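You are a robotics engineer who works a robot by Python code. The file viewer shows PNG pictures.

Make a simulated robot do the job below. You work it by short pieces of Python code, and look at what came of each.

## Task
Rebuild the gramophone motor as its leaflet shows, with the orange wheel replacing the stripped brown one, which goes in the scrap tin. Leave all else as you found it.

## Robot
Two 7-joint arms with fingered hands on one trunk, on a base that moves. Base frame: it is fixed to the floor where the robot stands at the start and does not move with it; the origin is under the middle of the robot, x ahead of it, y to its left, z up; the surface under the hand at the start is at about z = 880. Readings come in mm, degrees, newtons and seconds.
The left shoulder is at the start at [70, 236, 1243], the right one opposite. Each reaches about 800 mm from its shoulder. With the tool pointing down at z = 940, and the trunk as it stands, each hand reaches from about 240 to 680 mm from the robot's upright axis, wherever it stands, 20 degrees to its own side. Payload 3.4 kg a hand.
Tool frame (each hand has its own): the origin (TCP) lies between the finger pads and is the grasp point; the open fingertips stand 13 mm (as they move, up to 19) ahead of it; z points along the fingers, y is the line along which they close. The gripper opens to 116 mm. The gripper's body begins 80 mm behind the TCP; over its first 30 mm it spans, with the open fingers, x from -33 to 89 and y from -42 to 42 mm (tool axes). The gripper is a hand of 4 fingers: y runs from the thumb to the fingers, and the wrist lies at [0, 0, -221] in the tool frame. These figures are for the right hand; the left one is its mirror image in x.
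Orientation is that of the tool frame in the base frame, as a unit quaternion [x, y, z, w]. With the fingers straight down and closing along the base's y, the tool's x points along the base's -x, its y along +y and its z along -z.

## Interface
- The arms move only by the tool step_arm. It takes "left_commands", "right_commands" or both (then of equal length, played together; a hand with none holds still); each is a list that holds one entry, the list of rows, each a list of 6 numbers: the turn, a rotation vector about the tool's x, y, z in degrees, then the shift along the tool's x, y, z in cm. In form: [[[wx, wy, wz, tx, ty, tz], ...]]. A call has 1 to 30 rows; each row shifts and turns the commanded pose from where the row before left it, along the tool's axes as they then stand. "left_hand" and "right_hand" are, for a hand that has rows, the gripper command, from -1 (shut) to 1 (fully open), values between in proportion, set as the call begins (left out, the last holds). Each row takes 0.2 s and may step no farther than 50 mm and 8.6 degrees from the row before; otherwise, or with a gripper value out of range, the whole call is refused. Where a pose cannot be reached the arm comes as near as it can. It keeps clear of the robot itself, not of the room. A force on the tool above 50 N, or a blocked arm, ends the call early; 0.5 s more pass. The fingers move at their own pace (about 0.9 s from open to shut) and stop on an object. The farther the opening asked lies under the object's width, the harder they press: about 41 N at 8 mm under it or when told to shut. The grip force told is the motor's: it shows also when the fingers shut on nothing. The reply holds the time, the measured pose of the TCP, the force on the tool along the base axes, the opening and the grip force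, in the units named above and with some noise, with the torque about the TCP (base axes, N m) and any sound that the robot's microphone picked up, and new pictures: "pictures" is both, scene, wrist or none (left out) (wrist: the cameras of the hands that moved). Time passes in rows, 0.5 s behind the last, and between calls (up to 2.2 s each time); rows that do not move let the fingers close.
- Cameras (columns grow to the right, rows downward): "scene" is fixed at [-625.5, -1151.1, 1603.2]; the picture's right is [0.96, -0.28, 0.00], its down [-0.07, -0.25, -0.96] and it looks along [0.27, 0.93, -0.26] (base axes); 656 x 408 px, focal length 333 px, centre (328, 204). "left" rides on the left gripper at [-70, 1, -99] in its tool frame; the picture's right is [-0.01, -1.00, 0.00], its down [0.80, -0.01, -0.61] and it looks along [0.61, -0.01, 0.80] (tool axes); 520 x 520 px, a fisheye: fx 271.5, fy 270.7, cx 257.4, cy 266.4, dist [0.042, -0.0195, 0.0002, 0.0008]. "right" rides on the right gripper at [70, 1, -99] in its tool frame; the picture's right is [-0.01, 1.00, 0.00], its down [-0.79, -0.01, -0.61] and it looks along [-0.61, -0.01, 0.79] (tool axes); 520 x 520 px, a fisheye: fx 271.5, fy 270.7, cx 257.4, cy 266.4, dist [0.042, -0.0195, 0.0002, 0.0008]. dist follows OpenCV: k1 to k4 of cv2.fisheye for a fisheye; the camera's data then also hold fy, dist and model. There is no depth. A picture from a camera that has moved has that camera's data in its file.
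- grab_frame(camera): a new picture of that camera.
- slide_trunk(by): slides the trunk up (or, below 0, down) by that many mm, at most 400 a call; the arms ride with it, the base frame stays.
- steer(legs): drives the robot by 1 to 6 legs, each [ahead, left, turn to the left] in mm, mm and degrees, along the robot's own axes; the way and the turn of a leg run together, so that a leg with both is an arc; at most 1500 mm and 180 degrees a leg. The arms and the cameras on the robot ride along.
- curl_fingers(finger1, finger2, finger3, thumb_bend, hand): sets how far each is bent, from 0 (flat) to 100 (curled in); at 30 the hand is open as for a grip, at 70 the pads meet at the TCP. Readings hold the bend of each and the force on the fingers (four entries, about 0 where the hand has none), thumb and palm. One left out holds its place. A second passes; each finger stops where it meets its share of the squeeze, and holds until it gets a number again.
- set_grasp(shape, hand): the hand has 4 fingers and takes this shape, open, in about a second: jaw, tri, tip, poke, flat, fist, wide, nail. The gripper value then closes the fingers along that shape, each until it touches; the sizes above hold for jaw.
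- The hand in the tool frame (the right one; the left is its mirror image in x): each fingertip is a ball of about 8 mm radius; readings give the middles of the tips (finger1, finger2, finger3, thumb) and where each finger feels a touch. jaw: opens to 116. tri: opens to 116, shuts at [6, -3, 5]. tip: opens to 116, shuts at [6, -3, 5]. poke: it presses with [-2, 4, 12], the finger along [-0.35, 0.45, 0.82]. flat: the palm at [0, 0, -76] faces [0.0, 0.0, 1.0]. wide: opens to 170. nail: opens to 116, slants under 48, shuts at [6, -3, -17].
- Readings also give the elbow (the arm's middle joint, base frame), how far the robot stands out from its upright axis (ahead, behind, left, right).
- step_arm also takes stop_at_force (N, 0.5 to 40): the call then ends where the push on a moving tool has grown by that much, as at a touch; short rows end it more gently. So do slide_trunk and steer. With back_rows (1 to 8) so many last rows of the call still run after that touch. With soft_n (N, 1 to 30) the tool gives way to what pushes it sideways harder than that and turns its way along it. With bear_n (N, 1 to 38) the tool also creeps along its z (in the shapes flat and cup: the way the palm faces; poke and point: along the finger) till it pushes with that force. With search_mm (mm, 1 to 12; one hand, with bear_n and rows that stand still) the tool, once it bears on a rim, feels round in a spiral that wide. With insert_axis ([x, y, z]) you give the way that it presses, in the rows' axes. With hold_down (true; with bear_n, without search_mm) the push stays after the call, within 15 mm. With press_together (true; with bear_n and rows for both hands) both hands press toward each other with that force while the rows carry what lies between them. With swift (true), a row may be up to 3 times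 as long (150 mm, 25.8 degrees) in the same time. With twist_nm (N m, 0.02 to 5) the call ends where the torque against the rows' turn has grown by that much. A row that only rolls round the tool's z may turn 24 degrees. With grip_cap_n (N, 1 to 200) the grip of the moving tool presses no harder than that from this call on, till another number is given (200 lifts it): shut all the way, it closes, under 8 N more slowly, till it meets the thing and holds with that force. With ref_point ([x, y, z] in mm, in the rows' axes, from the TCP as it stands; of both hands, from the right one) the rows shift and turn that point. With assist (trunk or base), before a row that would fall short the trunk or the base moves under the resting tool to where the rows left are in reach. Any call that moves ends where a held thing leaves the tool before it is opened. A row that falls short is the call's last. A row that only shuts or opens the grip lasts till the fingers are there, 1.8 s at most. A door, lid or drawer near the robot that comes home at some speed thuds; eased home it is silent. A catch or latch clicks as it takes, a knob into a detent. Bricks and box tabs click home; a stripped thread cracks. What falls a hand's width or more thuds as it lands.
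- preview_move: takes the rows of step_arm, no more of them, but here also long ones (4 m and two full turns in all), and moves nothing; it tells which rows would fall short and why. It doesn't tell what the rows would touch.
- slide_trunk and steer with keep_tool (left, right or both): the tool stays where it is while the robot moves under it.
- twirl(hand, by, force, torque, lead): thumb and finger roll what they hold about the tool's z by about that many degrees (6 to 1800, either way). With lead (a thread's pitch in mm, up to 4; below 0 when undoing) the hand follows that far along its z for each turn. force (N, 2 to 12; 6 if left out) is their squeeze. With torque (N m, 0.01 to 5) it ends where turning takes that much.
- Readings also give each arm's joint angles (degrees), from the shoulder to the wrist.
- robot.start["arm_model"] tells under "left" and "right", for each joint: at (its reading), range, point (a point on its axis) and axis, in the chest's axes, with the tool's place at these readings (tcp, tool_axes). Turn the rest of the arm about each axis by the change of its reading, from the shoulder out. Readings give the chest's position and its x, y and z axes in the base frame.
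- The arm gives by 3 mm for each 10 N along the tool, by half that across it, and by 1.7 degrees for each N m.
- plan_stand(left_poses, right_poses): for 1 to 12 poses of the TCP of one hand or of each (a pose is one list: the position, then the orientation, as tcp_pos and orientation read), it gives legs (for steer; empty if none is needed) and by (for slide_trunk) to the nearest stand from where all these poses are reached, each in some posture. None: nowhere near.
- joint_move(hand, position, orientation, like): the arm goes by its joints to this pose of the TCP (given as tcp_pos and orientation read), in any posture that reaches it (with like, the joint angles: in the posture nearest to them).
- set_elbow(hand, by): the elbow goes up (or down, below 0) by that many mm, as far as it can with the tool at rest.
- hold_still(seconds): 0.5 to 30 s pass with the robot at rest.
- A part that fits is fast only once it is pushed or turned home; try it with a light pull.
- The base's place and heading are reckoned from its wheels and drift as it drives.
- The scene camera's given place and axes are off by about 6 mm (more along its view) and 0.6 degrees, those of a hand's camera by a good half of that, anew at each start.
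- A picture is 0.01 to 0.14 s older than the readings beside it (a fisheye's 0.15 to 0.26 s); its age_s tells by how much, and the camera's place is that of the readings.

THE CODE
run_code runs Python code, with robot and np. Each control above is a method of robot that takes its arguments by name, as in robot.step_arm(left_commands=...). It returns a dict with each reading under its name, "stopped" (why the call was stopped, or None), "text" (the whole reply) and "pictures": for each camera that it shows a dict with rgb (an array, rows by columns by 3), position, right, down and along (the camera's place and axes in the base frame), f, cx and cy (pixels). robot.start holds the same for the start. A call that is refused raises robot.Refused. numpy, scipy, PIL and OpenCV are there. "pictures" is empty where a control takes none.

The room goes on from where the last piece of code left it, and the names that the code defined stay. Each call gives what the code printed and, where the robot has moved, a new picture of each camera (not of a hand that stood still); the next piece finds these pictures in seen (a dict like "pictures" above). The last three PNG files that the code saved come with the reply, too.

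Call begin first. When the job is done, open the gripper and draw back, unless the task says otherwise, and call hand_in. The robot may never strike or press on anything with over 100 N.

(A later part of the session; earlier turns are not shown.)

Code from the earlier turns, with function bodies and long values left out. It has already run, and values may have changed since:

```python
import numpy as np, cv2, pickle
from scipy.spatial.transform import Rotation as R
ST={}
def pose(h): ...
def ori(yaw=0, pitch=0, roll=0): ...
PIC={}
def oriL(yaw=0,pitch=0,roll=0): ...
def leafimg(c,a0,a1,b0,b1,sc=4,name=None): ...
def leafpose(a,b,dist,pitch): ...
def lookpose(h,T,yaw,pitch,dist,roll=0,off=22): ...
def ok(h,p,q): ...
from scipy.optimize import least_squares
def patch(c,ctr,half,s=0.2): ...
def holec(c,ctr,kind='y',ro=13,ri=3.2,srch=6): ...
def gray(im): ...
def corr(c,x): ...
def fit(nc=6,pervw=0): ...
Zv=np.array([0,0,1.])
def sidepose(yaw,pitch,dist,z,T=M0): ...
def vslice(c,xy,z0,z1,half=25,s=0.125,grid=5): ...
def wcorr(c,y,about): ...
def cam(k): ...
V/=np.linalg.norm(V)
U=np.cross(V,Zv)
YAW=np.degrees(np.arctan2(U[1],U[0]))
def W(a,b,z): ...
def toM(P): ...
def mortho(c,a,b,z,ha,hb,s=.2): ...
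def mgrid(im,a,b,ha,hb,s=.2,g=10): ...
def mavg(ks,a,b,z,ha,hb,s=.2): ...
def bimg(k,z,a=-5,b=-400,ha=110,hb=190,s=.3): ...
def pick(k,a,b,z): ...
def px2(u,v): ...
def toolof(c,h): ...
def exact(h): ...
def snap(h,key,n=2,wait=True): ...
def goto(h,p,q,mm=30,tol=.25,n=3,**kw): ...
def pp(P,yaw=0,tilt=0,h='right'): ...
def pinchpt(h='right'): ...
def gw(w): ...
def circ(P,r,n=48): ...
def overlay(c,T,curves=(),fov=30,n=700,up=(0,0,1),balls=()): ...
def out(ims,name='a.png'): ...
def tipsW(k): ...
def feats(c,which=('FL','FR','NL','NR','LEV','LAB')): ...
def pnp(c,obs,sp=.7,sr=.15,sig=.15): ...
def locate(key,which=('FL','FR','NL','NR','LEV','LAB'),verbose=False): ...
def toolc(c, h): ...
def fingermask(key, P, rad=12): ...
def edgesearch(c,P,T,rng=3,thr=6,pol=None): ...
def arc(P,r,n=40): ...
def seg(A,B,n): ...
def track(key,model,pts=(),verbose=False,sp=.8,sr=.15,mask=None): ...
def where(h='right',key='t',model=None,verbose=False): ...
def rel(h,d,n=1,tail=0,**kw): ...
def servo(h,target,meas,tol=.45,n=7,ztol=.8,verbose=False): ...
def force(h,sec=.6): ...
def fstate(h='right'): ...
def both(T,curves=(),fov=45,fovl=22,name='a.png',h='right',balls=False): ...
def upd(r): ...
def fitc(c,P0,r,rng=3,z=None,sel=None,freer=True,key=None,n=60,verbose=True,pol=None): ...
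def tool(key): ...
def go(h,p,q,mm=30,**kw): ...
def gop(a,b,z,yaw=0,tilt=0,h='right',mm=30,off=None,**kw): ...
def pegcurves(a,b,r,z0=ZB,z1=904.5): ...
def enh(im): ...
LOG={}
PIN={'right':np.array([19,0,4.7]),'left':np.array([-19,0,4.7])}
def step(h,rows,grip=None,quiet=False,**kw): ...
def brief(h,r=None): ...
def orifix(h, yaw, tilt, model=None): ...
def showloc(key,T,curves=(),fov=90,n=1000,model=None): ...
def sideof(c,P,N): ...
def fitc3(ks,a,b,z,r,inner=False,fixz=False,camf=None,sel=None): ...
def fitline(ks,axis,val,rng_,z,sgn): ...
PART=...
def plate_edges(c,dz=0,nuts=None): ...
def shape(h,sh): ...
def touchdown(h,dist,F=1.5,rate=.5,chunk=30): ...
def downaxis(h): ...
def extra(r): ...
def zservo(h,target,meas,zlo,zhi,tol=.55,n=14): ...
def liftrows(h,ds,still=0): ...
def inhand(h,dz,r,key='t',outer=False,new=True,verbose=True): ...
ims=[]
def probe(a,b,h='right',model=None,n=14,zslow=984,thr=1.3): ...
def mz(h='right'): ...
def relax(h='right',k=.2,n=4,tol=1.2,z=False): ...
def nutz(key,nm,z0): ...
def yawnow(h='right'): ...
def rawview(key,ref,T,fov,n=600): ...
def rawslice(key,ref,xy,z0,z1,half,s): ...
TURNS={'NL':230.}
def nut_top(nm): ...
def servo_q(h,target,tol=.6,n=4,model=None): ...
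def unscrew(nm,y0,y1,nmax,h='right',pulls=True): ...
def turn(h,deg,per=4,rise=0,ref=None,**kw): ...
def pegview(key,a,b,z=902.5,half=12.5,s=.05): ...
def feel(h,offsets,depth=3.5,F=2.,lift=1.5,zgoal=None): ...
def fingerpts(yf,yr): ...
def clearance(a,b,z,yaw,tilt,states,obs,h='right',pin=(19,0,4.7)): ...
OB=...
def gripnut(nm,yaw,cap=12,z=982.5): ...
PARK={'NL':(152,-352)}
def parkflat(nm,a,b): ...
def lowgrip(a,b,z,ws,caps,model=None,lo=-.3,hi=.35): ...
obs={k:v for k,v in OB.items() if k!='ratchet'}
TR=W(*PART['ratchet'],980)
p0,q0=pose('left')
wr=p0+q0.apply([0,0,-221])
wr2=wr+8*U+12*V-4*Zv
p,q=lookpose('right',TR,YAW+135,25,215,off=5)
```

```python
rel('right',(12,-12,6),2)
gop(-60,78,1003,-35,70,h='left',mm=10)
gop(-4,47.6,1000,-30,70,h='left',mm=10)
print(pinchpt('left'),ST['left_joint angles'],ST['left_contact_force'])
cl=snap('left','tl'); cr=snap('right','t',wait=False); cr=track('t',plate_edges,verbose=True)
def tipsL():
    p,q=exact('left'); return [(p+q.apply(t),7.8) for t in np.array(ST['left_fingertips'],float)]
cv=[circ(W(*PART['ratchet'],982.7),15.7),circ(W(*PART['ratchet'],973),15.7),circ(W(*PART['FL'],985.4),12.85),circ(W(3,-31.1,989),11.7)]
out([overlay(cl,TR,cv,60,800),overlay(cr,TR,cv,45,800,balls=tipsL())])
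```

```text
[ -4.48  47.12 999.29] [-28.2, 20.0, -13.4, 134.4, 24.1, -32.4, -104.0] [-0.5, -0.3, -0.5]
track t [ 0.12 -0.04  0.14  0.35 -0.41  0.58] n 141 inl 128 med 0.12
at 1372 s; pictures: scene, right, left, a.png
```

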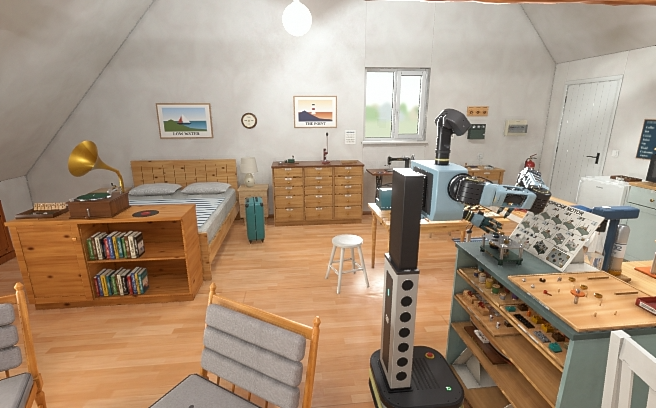

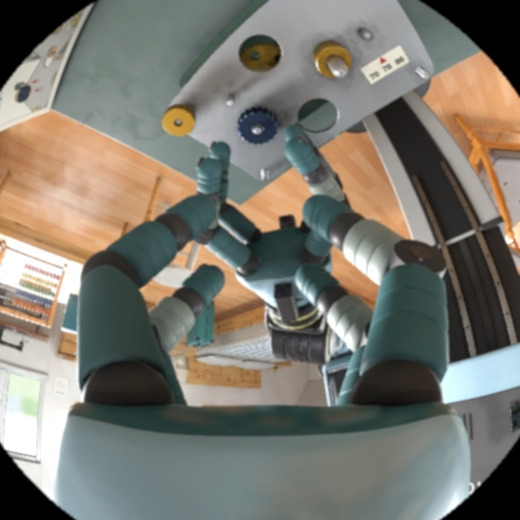

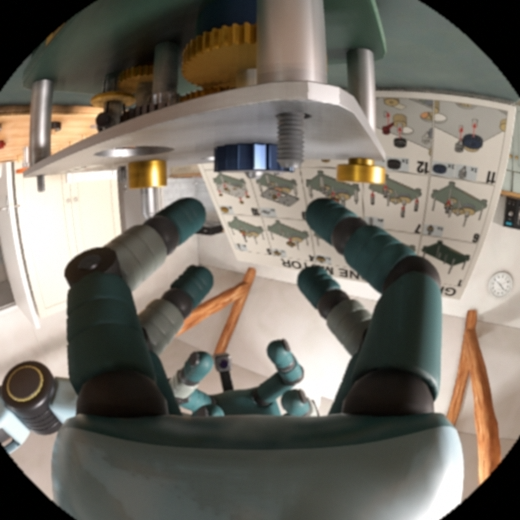

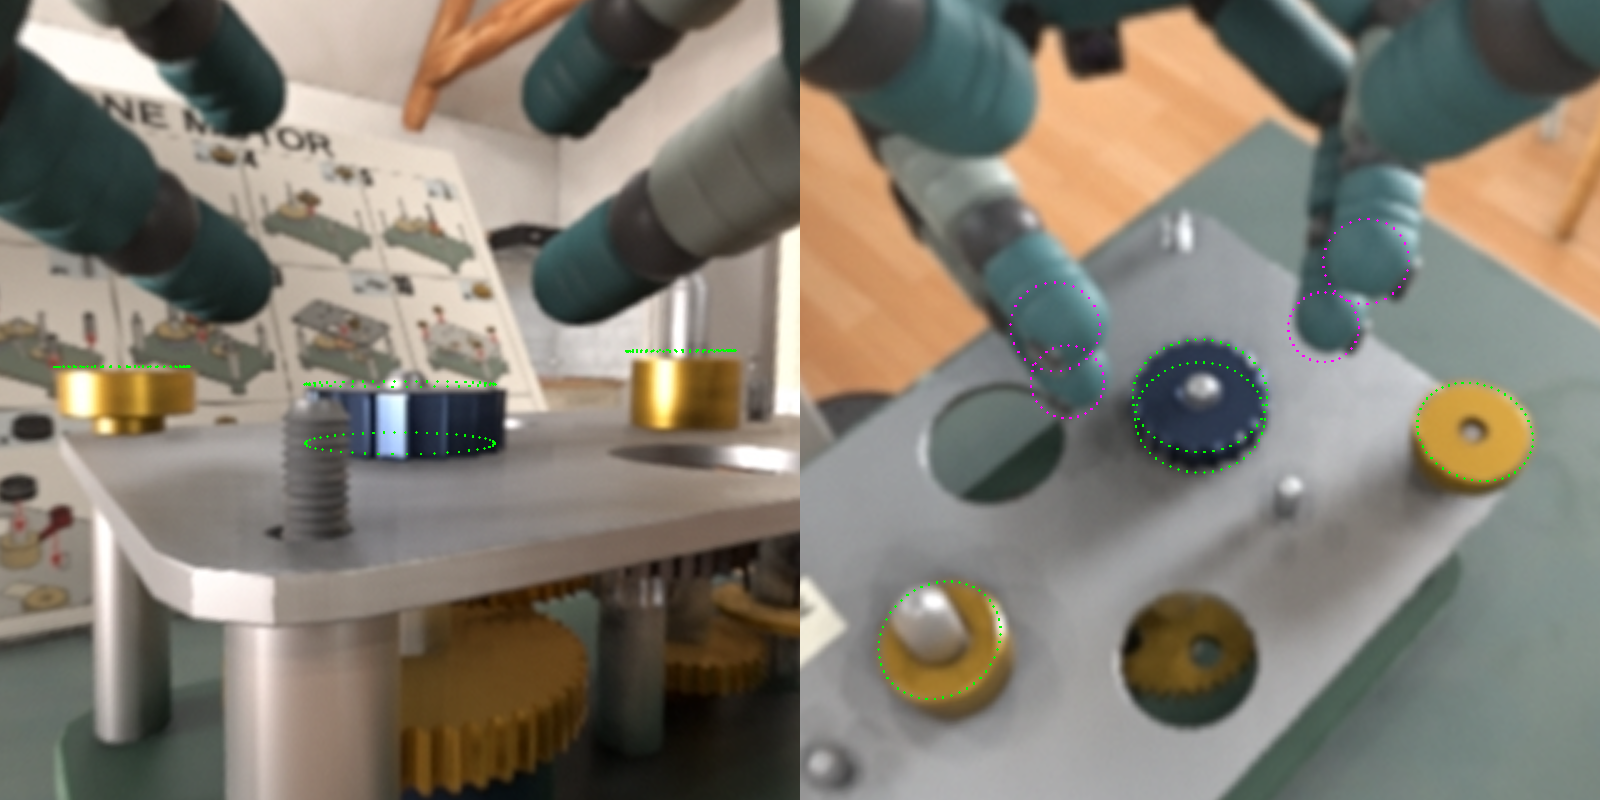

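```python
rel('left',(-.6+.4,-1.1+.3,-10),4)
hit=touchdown('left',12,F=1.5,rate=.4); print(hit,pinchpt('left'),ST['left_contact_force']); fstate('left')
def lookL(fov=50):
    cl=snap('left','tl'); cr=snap('right','t',wait=False); cr=track('t',plate_edges)
    out([overlay(cl,TR,(),fov,800),overlay(cr,TR,(),32,800,balls=tipsL())])
lookL()
```

```text
STOP: stopped in row 30 (left hand): the force on the tool changed by as much as was asked; the commanded pose now l
True [ -4.58  47.88 979.04] [0.3, 0.3, 0.6]
  w 41.6 g 0.1 ff [0.0, 0.0, 0.0, 0.0, 0.1, 0.0] tips [[-18.7, 29.0, 5.2], [19.7, 29.3, 4.9], [18.9, -29.0, 4.7], [-19.2, -29.0, 5.4]] {}
at 1381 s; pictures: scene, left, a.png
```

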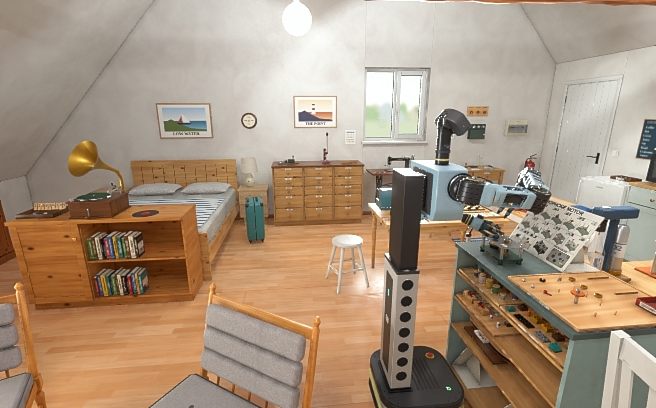

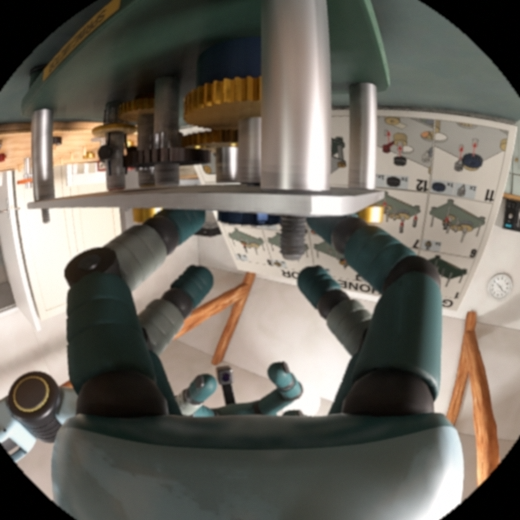

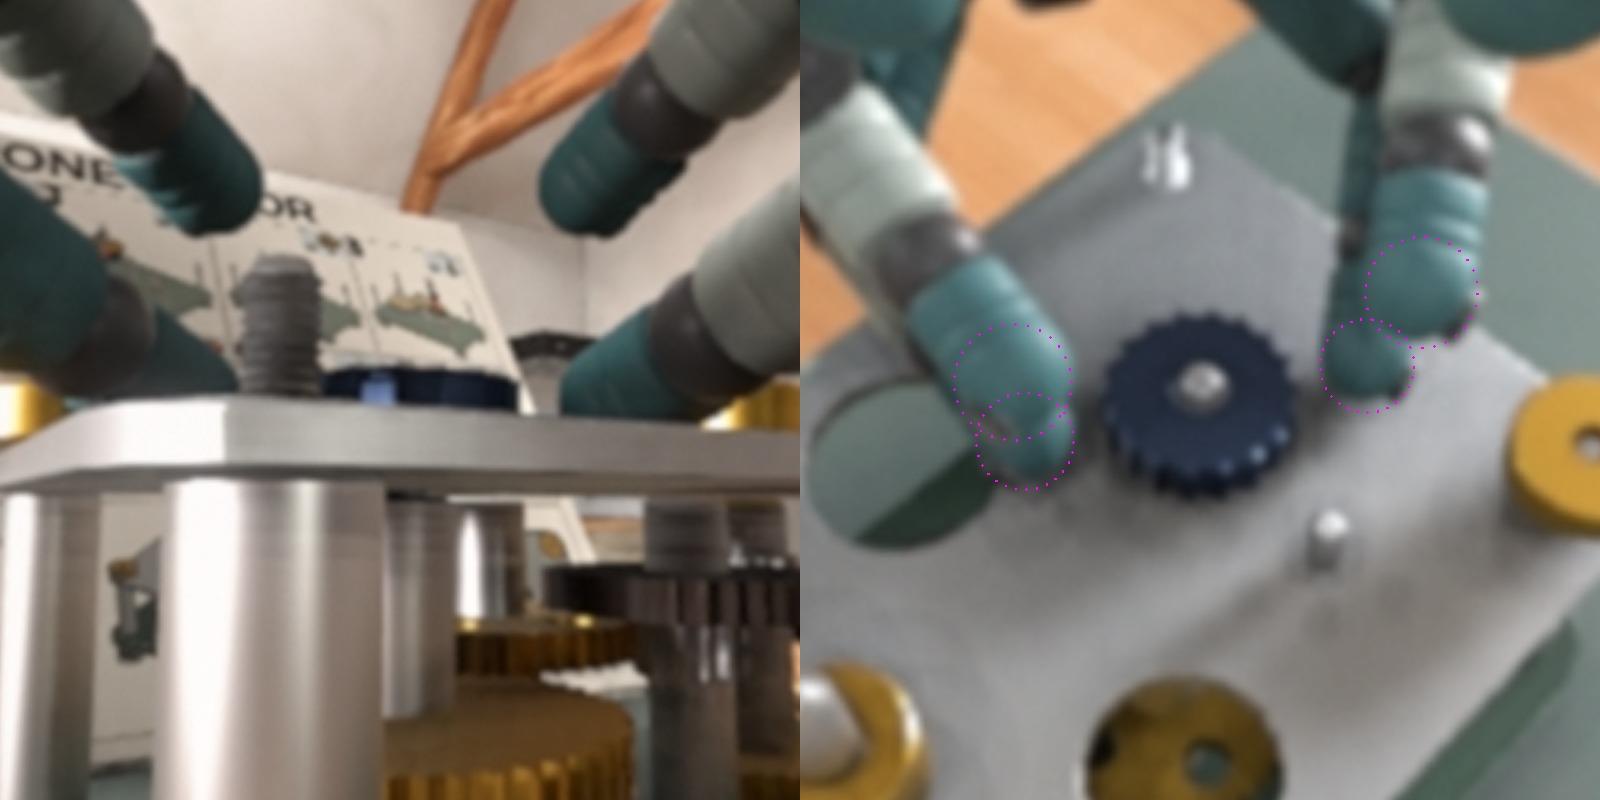

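```python
for w,cp in((30,6),(20,14)):
    step('left',[[0]*6]*2,grip=gw(w),quiet=True,grip_cap_n=cp); print(w,ST['left_contact_force']); fstate('left')
ff=ST['left_finger forces']
if min(ff[0],ff[4])>4 and abs(ST['left_contact_force'][2])<6:
    for i in range(4):
        rel('left',(0,0,1.2),1); print(pinchpt('left'),ST['left_contact_force'],ST['left_grip_width'],ST.get('left_touch'))
        if ST['left_contact_force'][2]<-14: break
lookL()
```

```text
30 [0.8, -0.9, 0.1]
  w 30.8 g 0.2 ff [0.0, 0.0, 0.0, 0.1, 0.0, 0.0] tips [[-18.9, 23.1, 3.5], [18.3, 21.6, 4.1], [18.8, -21.9, 4.2], [-19.2, -23.6, 5.1]] {}
20 [0.1, 1.1, 0.9]
  w 23.5 g 13.9 ff [13.7, 0.0, 0.1, 0.0, 14.2, 0.0] tips [[-19.9, 19.2, 4.0], [19.2, 5.5, 0.5], [18.6, -6.0, 0.4], [-19.3, -20.3, 3.3]] {'left_touch': [[-17.8, 14.4, 4.9], None, None, [-18.5, -15.1, 5.4]]}
[ -5.91  47.38 979.96] [0.1, 0.9, -1.7] 22.3 [[-17.8, 15.1, 4.4], None, None, [-18.6, -15.2, 5.1]]
[ -6.15  46.99 980.2 ] [-0.6, 1.2, -6.2] 22.7 [[-18.0, 14.9, 5.1], None, None, [-19.8, -14.8, 5.5]]
  NOTE: heard: pop
[ -5.28  48.52 983.12] [-0.3, -0.3, -0.1] 22.2 [[-18.2, 14.8, 6.0], None, None, [-17.3, -15.1, 6.4]]
[ -5.13  48.83 982.45] [-0.2, -0.3, -0.3] 22.0 [[-17.9, 15.2, 6.0], None, None, [-18.9, -15.2, 5.7]]
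at 1386 s; pictures: scene, left, a.png
```

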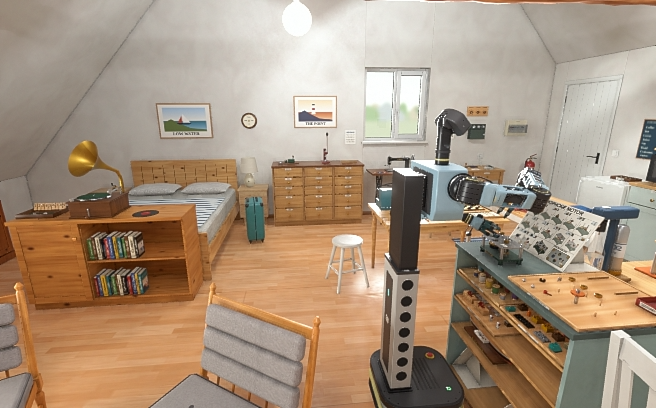

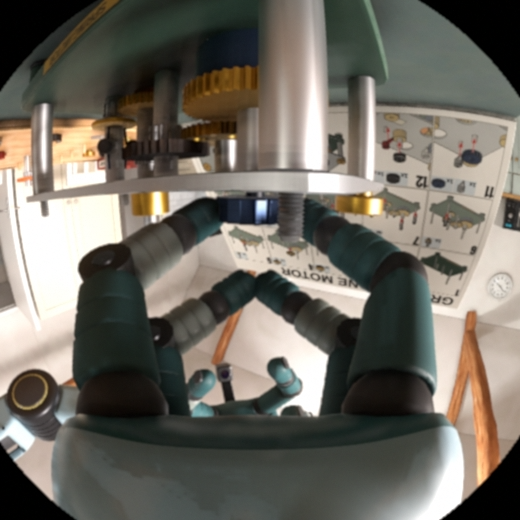

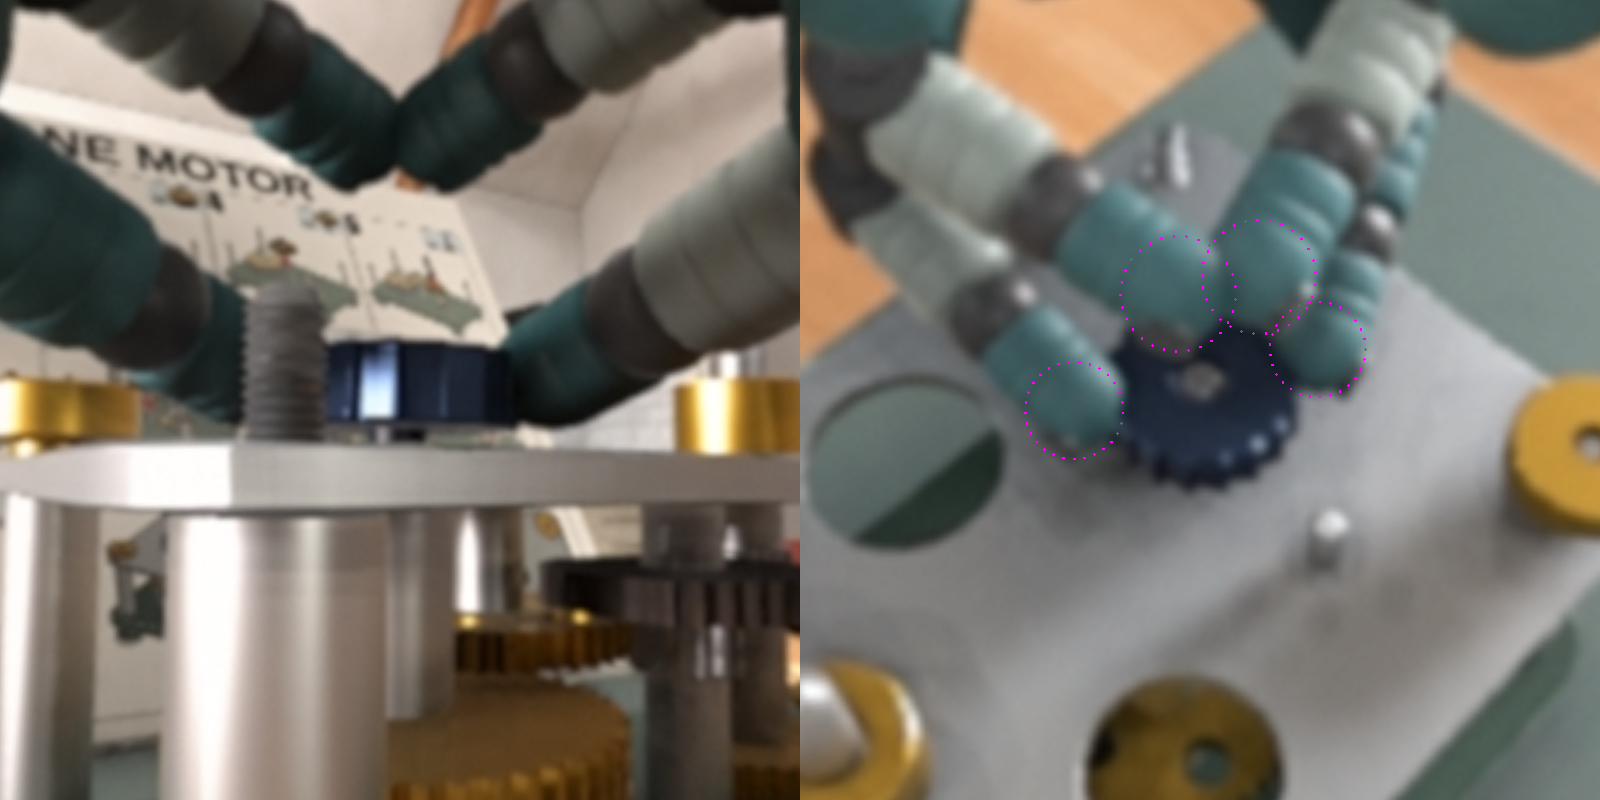

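```python
LOG['ratchet_seat_L']=np.array([-4.58,47.88,979.04])
r=rel('left',(0,0,14),7,stop_at_force=3); print(pinchpt('left'),ST['left_contact_force']); fstate('left')
cl=snap('left','ratchet_held'); cr=snap('right','t',3,wait=False); cr=track('t',plate_edges)
out([overlay(cl,TR+[0,0,10],(),40,800),overlay(cr,TR+[0,0,10],(),25,800)])
ims=[mgrid(mortho(cam(k),0,60,880,220,260,.6),0,60,220,260,.6,50) for k in('t','m1')]
out(ims,'b.png')
```

```text
[ -4.78  46.95 997.84] [1.3, 0.1, -0.3]
  w 21.3 g 8.6 ff [9.4, 0.0, 0.0, 0.0, 9.1, 0.0] tips [[-18.8, 19.6, 4.8], [18.9, 7.5, 0.2], [19.3, -6.4, -0.8], [-18.6, -20.1, 4.9]] {'left_touch': [[-17.4, 14.8, 5.9], None, None, [-17.6, -15.3, 6.2]]}
Traceback (most recent call last):
  File "code107", line 5, in <module>
    ims=[mgrid(mortho(cam(k),0,60,880,220,260,.6),0,60,220,260,.6,50) for k in('t','m1')]
                      ~~~^^^
  File "code21", line 27, in cam
    c=corr(PIC[k],XC[PIC[k]['hand']])
                     ~~~~~~^^^^^^^^
KeyError: 'hand'
at 1388 s; pictures: scene, left, a.png
```

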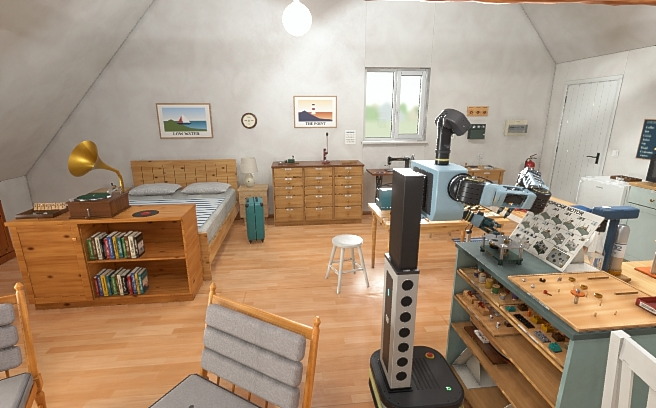

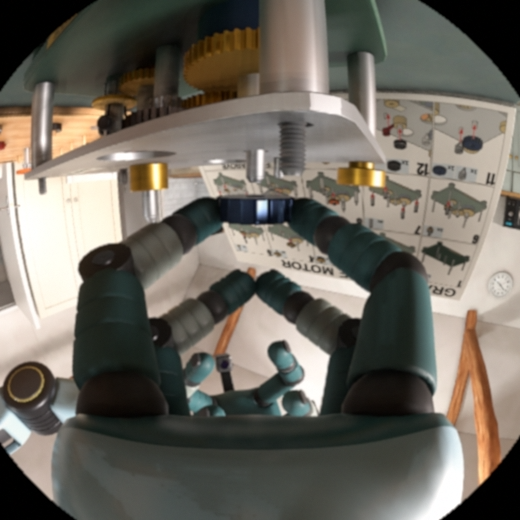

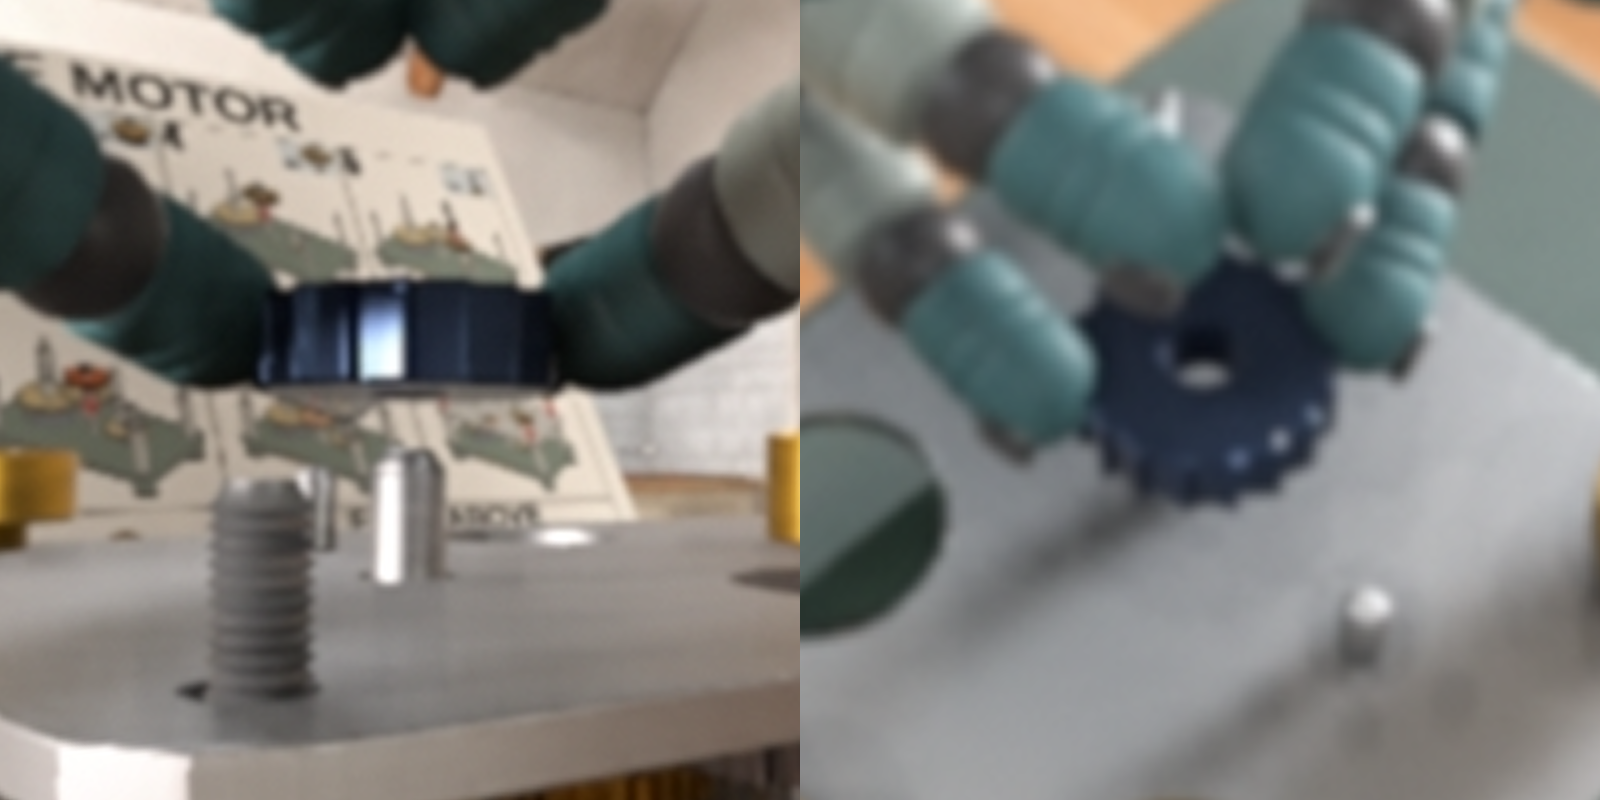

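```python
ims=[mgrid(mortho(cam(k),20,60,880,220,260,.7),20,60,220,260,.7,50) for k in('t','la3')]
out(ims,'b.png')
```

```text
at 1388 s; pictures: b.png
```

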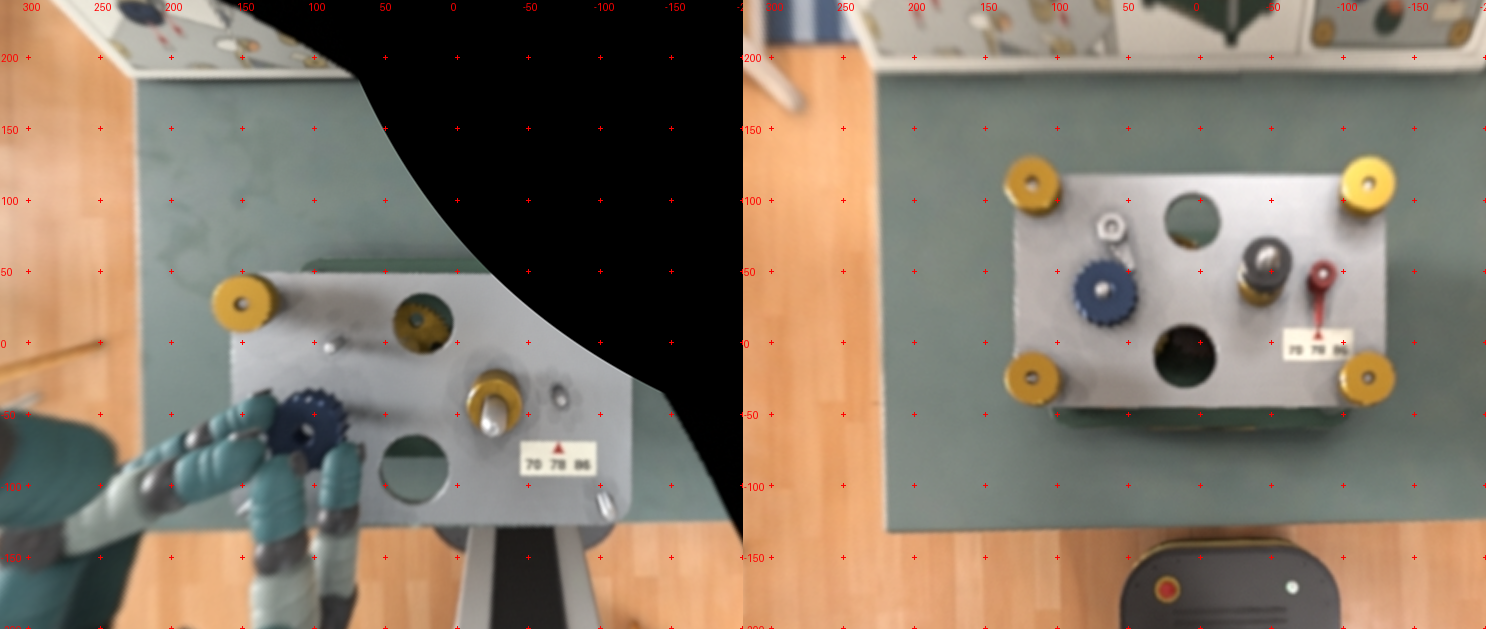

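```python
rel('right',(10,-10,15),2)
RP=(-88,172)
for z in(1004,900):
    q=oriL(YAW-40,70); print(ok('left',W(*RP,z)-q.apply(PIN['left']),q))
gop(-4.7,47,1005,-30,70,h='left',mm=5)
gop(*RP,1003,-40,70,h='left',mm=15); print(ST['left_joint angles'])
gop(*RP,905,-40,70,h='left',mm=15,stop_at_force=4); print(pinchpt('left'),ST['left_contact_force']); fstate('left')
cl=snap('left','tl'); out([overlay(cl,W(*RP,890),(),70,800)])
```

```text
True
True
[-31.6, 112.1, -35.6, 136.9, -92.7, -44.6, 64.0]
[-86.26 172.62 904.96] [0.3, 0.3, -1.6]
  w 20.6 g 11.3 ff [7.8, 0.0, 0.1, 0.0, 7.8, 0.0] tips [[-18.9, 20.6, 3.6], [19.0, 8.2, 1.4], [18.6, -8.3, 1.1], [-18.1, -19.8, 4.7]] {'left_touch': [[-17.6, 15.8, 5.5], None, None, [-18.8, -15.1, 5.4]]}
at 1400 s; pictures: scene, right, left, a.png
```

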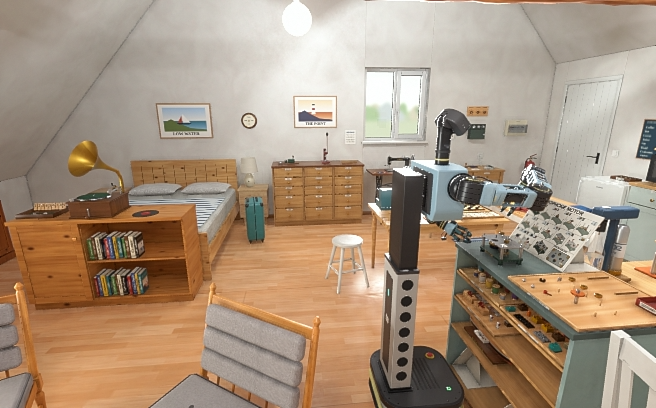

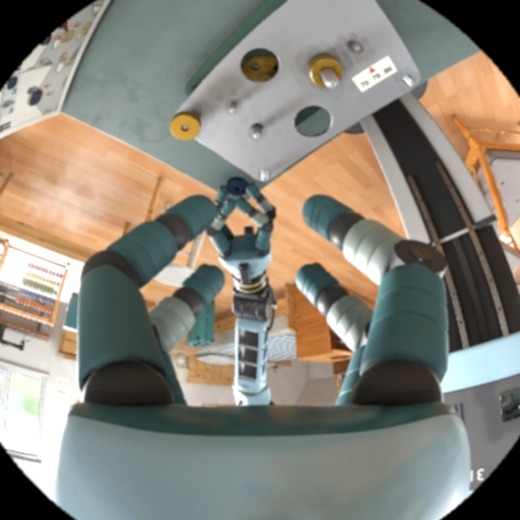

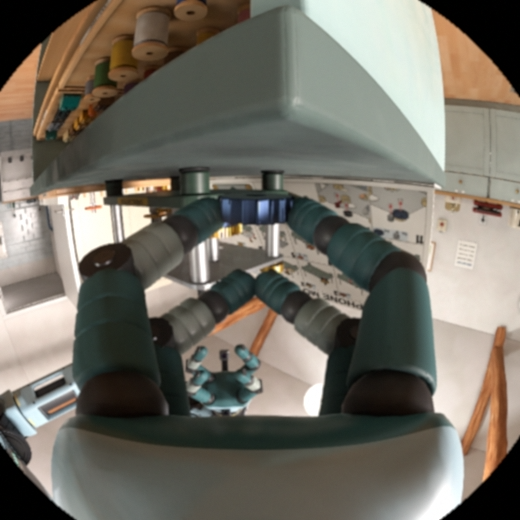

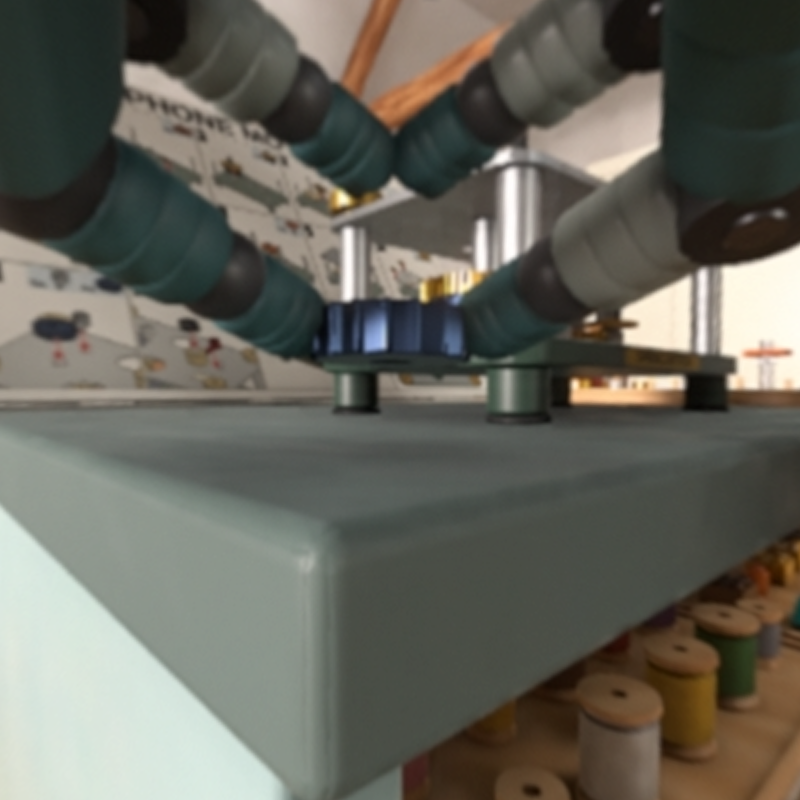

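```python
rel('left',(0,0,-10),4,stop_at_force=2.5)
hit=touchdown('left',12,F=1.5,rate=.4); LOG['ratchet_put']=pinchpt('left'); print(hit,LOG['ratchet_put'],ST['left_contact_force'])
if hit:
    step('left',[[0]*6]*2,grip=gw(42),quiet=True); snap('left','ratchet_down'); rel('left',(0,0,22),4)
    cl=snap('left','ratchet_parked'); PARK['ratchet']=tuple(LOG['ratchet_put'][:2])
    out([overlay(cl,W(*RP,890),[circ(W(*PARK['ratchet'],880),15.7),circ(W(*PARK['ratchet'],889.5),15.7)],50,800)])
print(ST['left_joint angles'],ST['left_elbow'] if 'left_elbow' in ST else [k for k in ST])
OB.pop('ratchet',None); OB['arbor']=(-4.05,47.6,3.6,986)
```

```text
STOP: stopped in row 20 (left hand): the force on the tool changed by as much as was asked; the commanded pose now l
True [-87.17 173.68 887.53] [0.5, -0.2, -0.1]
[-33.8, 80.4, -30.5, 118.6, -119.7, -27.4, 72.9] [359.8, 643.8, 1242.2]
at 1409 s; pictures: scene, left, a.png
```

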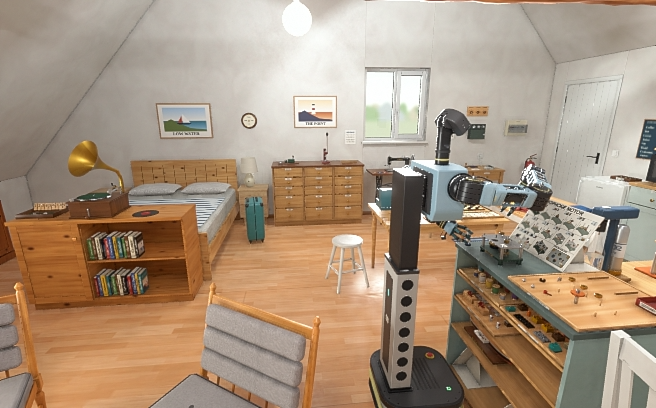

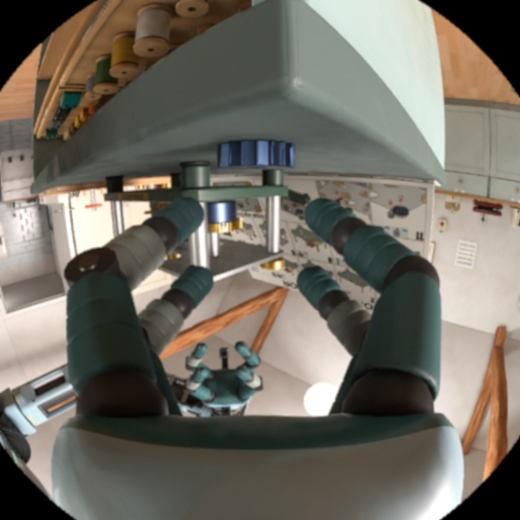

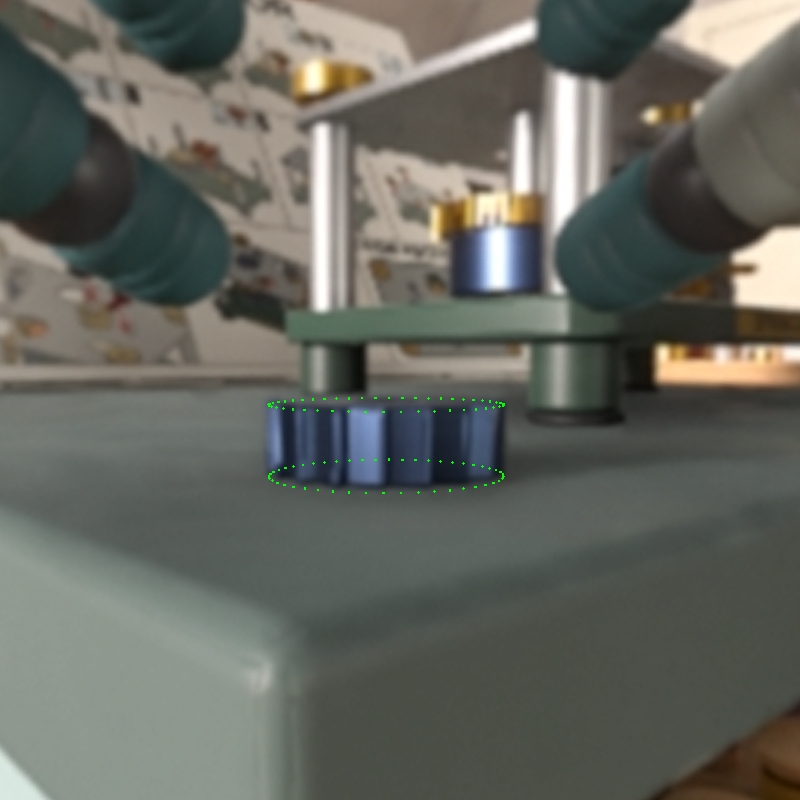

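```python
obs={k:v for k,v in OB.items() if k!='FL'}
print([(y,)+tuple(clearance(*PART['FL'],982.5,y,0,[(24.5,24.5),(20,12),(18,7)],obs)) for y in range(-20,220,15)])
gop(40,60,1060,100,0,mm=20)
gop(*PART['FL'],1040,0,0,mm=20); print(ST['right_joint angles'])
for y in (70,145):
    q=ori(YAW+y,0); print(y, ok('right',W(*PART['FL'],983)-q.apply(PIN['right']),q))
step('right',[[0]*6],grip=gw(34),quiet=True)
gripnut('FL',0)
ff=ST['right_finger forces']
if min(ff[0],ff[4])>3 and ST['right_contact_force'][2]<4:
    ya=yawnow(); TURNS['FL']=0
    for i in range(4):
        r=turn('right',10,2.5,twist_nm=.4); print(yawnow(),mz(),ST['right_contact_force'])
        if r['stopped']: break
    if not r['stopped']:
        r=turn('right',95,6,rise=.35,twist_nm=.3); print(yawnow(),mz(),ST['right_contact_force'])
    TURNS['FL']=yawnow()-ya
    fstate()
    step('right',[[0]*6],grip=gw(33),quiet=True)
print(TURNS)
```

```text
[(-20, np.float64(5.8), 'ppin'), (-5, np.float64(10.9), 'ppin'), (10, np.float64(17.9), 'ppin'), (25, np.float64(25.0), 'ppin'), (40, np.float64(30.6), 'ppin'), (55, np.float64(35.3), 'ppin'), (70, np.float64(34.6), 'ppin'), (85, np.float64(29.9), 'ppin'), (100, np.float64(23.9), 'ppin'), (115, np.float64(16.7), 'ppin'), (130, np.float64(9.9), 'ppin'), (145, np.float64(5.4), 'ppin'), (160, np.float64(5.8), 'ppin'), (175, np.float64(3.7), 'arbor'), (190, np.float64(2.5), 'ppin'), (205, np.float64(-7.4), 'ppin')]
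[85.0, -21.1, -89.2, 36.8, -95.2, 87.8, 149.2]
right hand would fall short: row 5, 6, 7 (row 5: joint 2 at its end (1 is at the shoulder); short by 8.0 mm and 8.0 degrees; no clear posture reaches the last pose from here; it does with the base 100
70 False
145 True
  NOTE: right hand out of reach, approached as far as the arm can: row 1 (row 1: joint 2 at its end (1 is at the shoulder); short by 5.0 mm and 0.0 degrees)
zservo 4 [ 47.55  82.53 982.9 ] Fz -0.1
[1.5, -0.8, 1.0]
  w 19.0 g 5.6 ff [11.2, 0.0, 0.1, 0.1, 11.1, 0.1] tips [[18.9, 19.0, 3.9], [-19.1, 5.7, 0.3], [-19.6, -6.2, 0.2], [18.4, -16.8, 4.0]] {'right_touch': [[20.5, 12.6, 4.4], None, None, [19.8, -12.2, 3.0]]}
5.749841832535239 -0.042 [1.5, 0.3, 0.3]
15.83622975975836 -0.016 [2.5, 2.5, -0.1]
23.422353464790348 0.012 [3.0, 4.0, 0.8]
33.16870202515373 -0.027 [3.3, 4.9, -0.7]
  NOTE: right hand out of reach, approached as far as the arm can: row 4 (row 4: joint 2 at its end (1 is at the shoulder); short by 4.0 mm and 6.0 degrees)
51.12313844409499 -0.017 [4.6, 6.1, 0.0]
  w 18.3 g 11.6 ff [12.7, 0.0, 0.0, 0.1, 11.2, 0.0] tips [[18.8, 18.5, 4.9], [-19.1, 5.7, 0.3], [-19.6, -6.2, 0.2], [17.7, -17.2, 3.7]] {'right_touch': [[18.5, 14.3, 4.3], None, None, [18.4, -11.1, 4.1]]}
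{'NL': np.float64(1664.0565986273145), 'NR': np.float64(1643.9039177769796), 'FR': np.float64(1595.4039663531694), 'FL': np.float64(51.1217619248832)}
at 1434 s; pictures: scene, right
```

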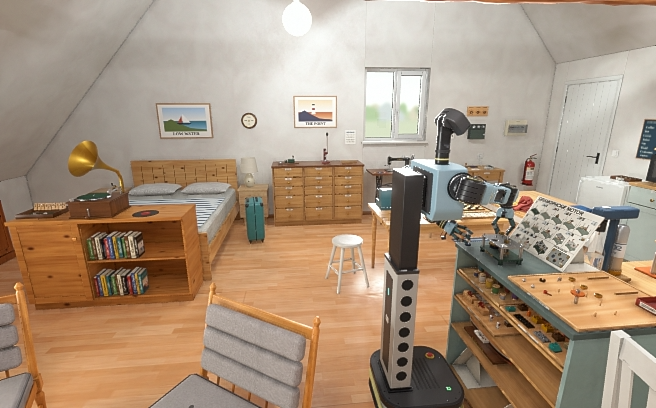

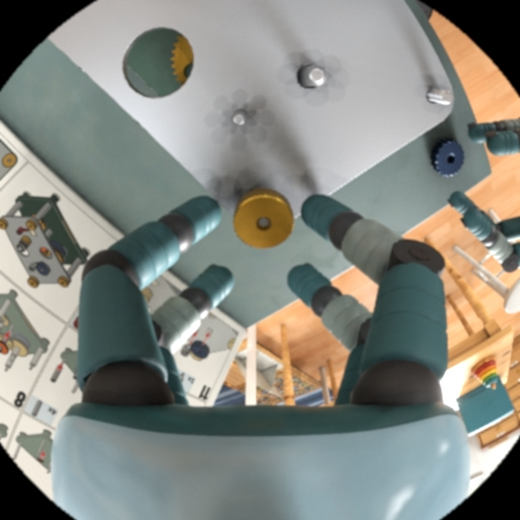

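```python
rel('right',(-3,-3,30),3); print(pinchpt(),ST['right_joint angles'])
P,q=where(verbose=True)
for y in (90,110,130,150,170,190):
    q=ori(YAW+y,0); print(y, ok('right',W(*PART['FL'],983)-q.apply(PIN['right']),q))
am=robot.start['arm_model']; print(am['left'])
```

```text
[  43.34   73.37 1012.27] [80.1, -19.3, -88.0, 41.4, -100.2, 85.5, 100.9]
track t [-0.08 -0.02  0.09  0.18 -1.27  0.66] n 75 inl 75 med 0.10
right hand would fall short: row 4 (row 4: the arm would meet the robot's body; short by 11.0 mm and 12.0 degrees; the last pose is in reach with the trunk moved by -50.0 mm; with assist the robot loo
90 False
right hand would fall short: row 6 (row 6: the arm would meet the robot's body; short by 3.0 mm and 5.0 degrees; the last pose is in reach with the trunk moved by -50.0 mm; with assist the robot looks
110 False
130 True
150 True
170 True
190 True
{'at': [53.29, 58.3, -39.14, 120.47, 82.44, -114.67, 142.16], 'range': [[-66.0, 170.0], [-23.0, 147.0], [-147.0, 147.0], [2.0, 144.0], [-164.0, 164.0], [-115.0, 115.0], [-172.0, 172.0]], 'point': [[66.3, 168.1, 0.4], [66.3, 235.0, 0.5], [100.9, 304.8, -25.1], [207.3, 458.3, -76.2], [284.7, 404.8, -38.7], [399.4, 256.7, 47.8], [399.7, 256.7, -7.2]], 'axis': [[0.0, -1.0, -0.0009], [0.5954, -0.0007, 0.8034], [-0.4221, -0.8511, 0.3121], [0.1544, -0.4067, -0.9004], [-0.5559, 0.7177, -0.4195], [-0.7894, -0.6138, -0.0041], [-0.0046, -0.0008, 1.0]], 'slides': [False, False, False, False, False, False, False], 'tcp': [400.5, 256.8, -173.6], 'tool_axes': [[-1.0, -0.0005, -0.0046], [-0.0005, 1.0, 0.0007], [0.0046, 0.0008, -1.0]]}
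at 1436 s; pictures: scene, right
```

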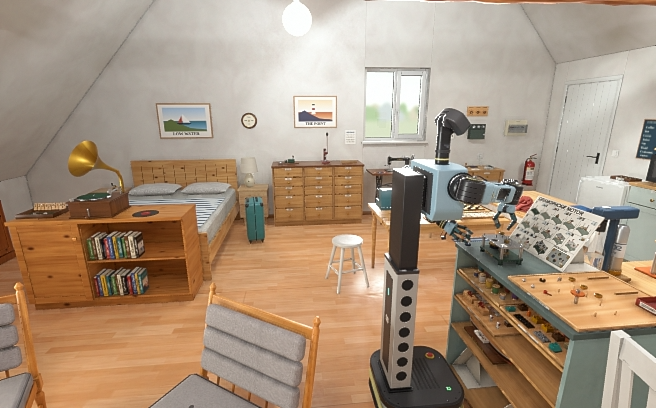

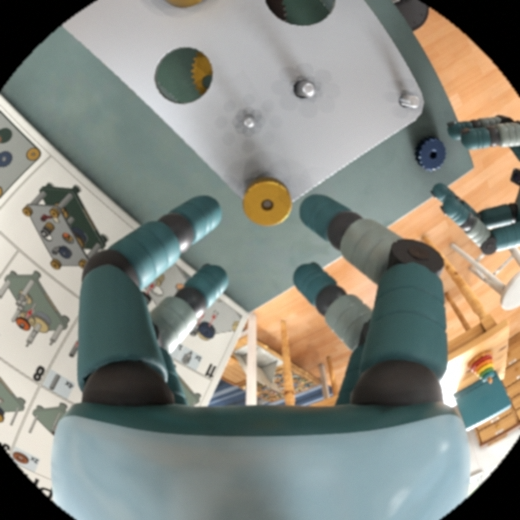

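```python
print([k for k in ST if 'chest' in k],[ST[k] for k in ST if 'chest' in k])
def chestT():
    ks=[k for k in ST if 'chest' in k]
    return ks
AM=robot.start['arm_model']
def fkc(h,j):
    m=AM[h]; Rm=np.eye(3); t=np.zeros(3); pts=[]
    for i in range(7):
        ax=np.array(m['axis'][i]); ax/=np.linalg.norm(ax); P=np.array(m['point'][i]); pts.append(Rm@P+t)
        Ri=R.from_rotvec(ax*np.radians(j[i]-m['at'][i])).as_matrix()
        t=t+Rm@(P-Ri@P); Rm=Rm@Ri
    return Rm@np.array(m['tcp'])+t, Rm@np.array(m['tool_axes']).T, pts
print(fkc('left',ST['left_joint angles'])[:2],pose('left')[0],pose('left')[1].as_matrix())
```

```text
['chest position', 'chest axes'] [[217.4, 159.7, 1305.7], [[0.9851, -0.1722, -0.002], [0.1722, 0.9851, -0.002], [0.0024, 0.0016, 1.0]]]
(array([ 344.86,  224.09, -375.25]), array([[ 0.25, -0.66,  0.71],
       [-0.23, -0.75, -0.61],
       [ 0.94, -0.01, -0.34]])) [597.9 320.9 927.8] [[ 0.21 -0.78  0.59]
 [-0.27 -0.63 -0.73]
 [ 0.94 -0.01 -0.34]]
at 1436 s; pictures: none, as the robot has not moved
```

```python
def fk(h,j):
    C=np.array(ST['chest position']);A=np.array(ST['chest axes']).T
    p,Rm,pts=fkc(h,j); return C+A@p, R.from_matrix(A@Rm), [C+A@x for x in pts]
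print(fk('left',ST['left_joint angles'])[0],fk('right',ST['right_joint angles'])[0],pose('right')[0])
def ik(h,p,q,j0,w=.02):
    rg=np.array(AM[h]['range']); j0=np.clip(j0,rg[:,0]+1,rg[:,1]-1)
    def res(j):
        P,Q,_=fk(h,j); return np.r_[P-p,np.degrees((Q*q.inv()).as_rotvec())*3,(j-j0)*w]
    s=least_squares(res,j0,bounds=(rg[:,0],rg[:,1])); return s.x.round(0),round(float(np.linalg.norm(s.fun[:6])),1)
def tp(h,a,b,z,yaw,tilt=0,off=None):
    q=(ori if h=='right' else oriL)(YAW+yaw,tilt); o=PIN[h] if off is None else np.asarray(off,float); return W(a,b,z)-q.apply(o),q
for j0 in([80,25,-85,90,95,-90,0],[-50,60,0,100,-90,60,0],[-80,25,85,90,-90,-90,0],[60,40,-70,90,-90,90,0],[-40,30,40,90,90,-90,0]):
    print(j0)
    for y in(-90,0,70,140):
        j,e=ik('left',*tp('left',47.9,83,983,y),np.array(j0,float)); print('  ',y,j,e,toM(fk('left',j)[2][3]).round())
print(ST['left_joint angles'],toM(ST['left_elbow']))
```

```text
[594.81 320.47 929.32] [ 719.24  207.63 1019.61] [ 723.2  208.8 1017.3]
[80, 25, -85, 90, 95, -90, 0]
   -90 [  82.   33.  -96.   92.   82.  -80. -121.] 0.0 [-129.  308. 1269.]
   0 [ 79.  33. -93.  88.  81. -81. -36.] 0.0 [-131.  308. 1257.]
   70 [ 77.  38. -89.  93.  79. -83.  34.] 0.0 [-144.  328. 1254.]
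   140 [ 71.  40. -84.  98.  75. -86. 107.] 0.0 [-155.  336. 1234.]
[-50, 60, 0, 100, -90, 60, 0]
   -90 [  39.   16.  -39.   92. -143.  113.   41.] 0.0 [-184.  240. 1112.]
   0 [  37.   10.  -30.   88. -152.  115.  121.] 0.0 [-186.  215. 1104.]
   70 [-66. 147.  43. 101. 106. -49.  34.] 24.4 [-144.  315. 1384.]
   140 [  44.   30.  -49.   98. -128.  106.  -83.] 0.0 [-185.  300. 1141.]
[-80, 25, 85, 90, -90, -90, 0]
   -90 [  97.  -23.  147.   45. -134.  -81.  172.] 79.1 [-108.   91. 1314.]
   0 [111. -23. 147. 101. -77. -64. 172.] 132.4 [-117.   91. 1376.]
   70 [  25.  -23.    4.   94.  -26. -115.  -27.] 7.9 [-233.   75. 1089.]
   140 [ 105.  -23.  147.   66. -126.  -74.   25.] 78.1 [-111.   91. 1349.]
[60, 40, -70, 90, -90, 90, 0]
   -90 [  64.   31.  -73.   92. -112.   93.   56.] 0.0 [-144.  300. 1204.]
   0 [  56.   28.  -60.   88. -120.   99.  138.] 0.0 [-153.  289. 1176.]
   70 [  73.   38.  -85.   93. -104.   85. -146.] 0.0 [-148.  328. 1240.]
   140 [  70.   39.  -82.   98. -106.   88.  -73.] 0.0 [-154.  333. 1231.]
[-40, 30, 40, 90, 90, -90, 0]
   -90 [  23.  -23.   -0.   95.  -22. -115.  172.] 21.6 [-241.   73. 1085.]
   0 [  41.   16.  -37.   88.   37. -112.  -54.] 0.0 [-177.  241. 1119.]
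   70 [  36.   16.  -31.   93.   33. -115.   13.] 0.0 [-193.  243. 1104.]
   140 [  34.   19.  -34.   98.   37. -115.   88.] 0.0 [-203.  255. 1100.]
[-33.5, 79.8, -30.8, 118.2, -120.3, -27.1, 73.2] [-386.12  443.45 1241.8 ]
at 1436 s; pictures: none, as the robot has not moved
```

```python
gop(20,0,1060,30,0,mm=25); gop(0,-260,1080,0,0,mm=30)
seq=[(-70,190,965,-45,60),(-20,200,1020,-60,35),(20,190,1060,-80,10),(30,180,1060,-100,0)]
for s in seq:
    p,q=tp('left',*s)
    if not ok('left',p,q): print('no',s); break
    go('left',p,q,mm=20); print(s,ST['left_joint angles'],toM(ST['left_elbow']).round())
```

```text
(-70, 190, 965, -45, 60) [-30.2, 108.0, -29.5, 128.5, -103.0, -27.0, 76.6] [-317.  441. 1357.]
(-20, 200, 1020, -60, 35) [-32.4, 146.7, -10.4, 124.0, -134.8, -20.1, 137.2] [-223.  335. 1481.]
left hand would fall short: row 2, 3, 4 (row 2: joint 2, 5 at its end (1 is at the shoulder); short by 14.0 mm and 8.0 degrees; another posture of the arm reaches the last pose; with assist the robot 
no (20, 190, 1060, -80, 10)
at 1444 s; pictures: scene, right, left
```

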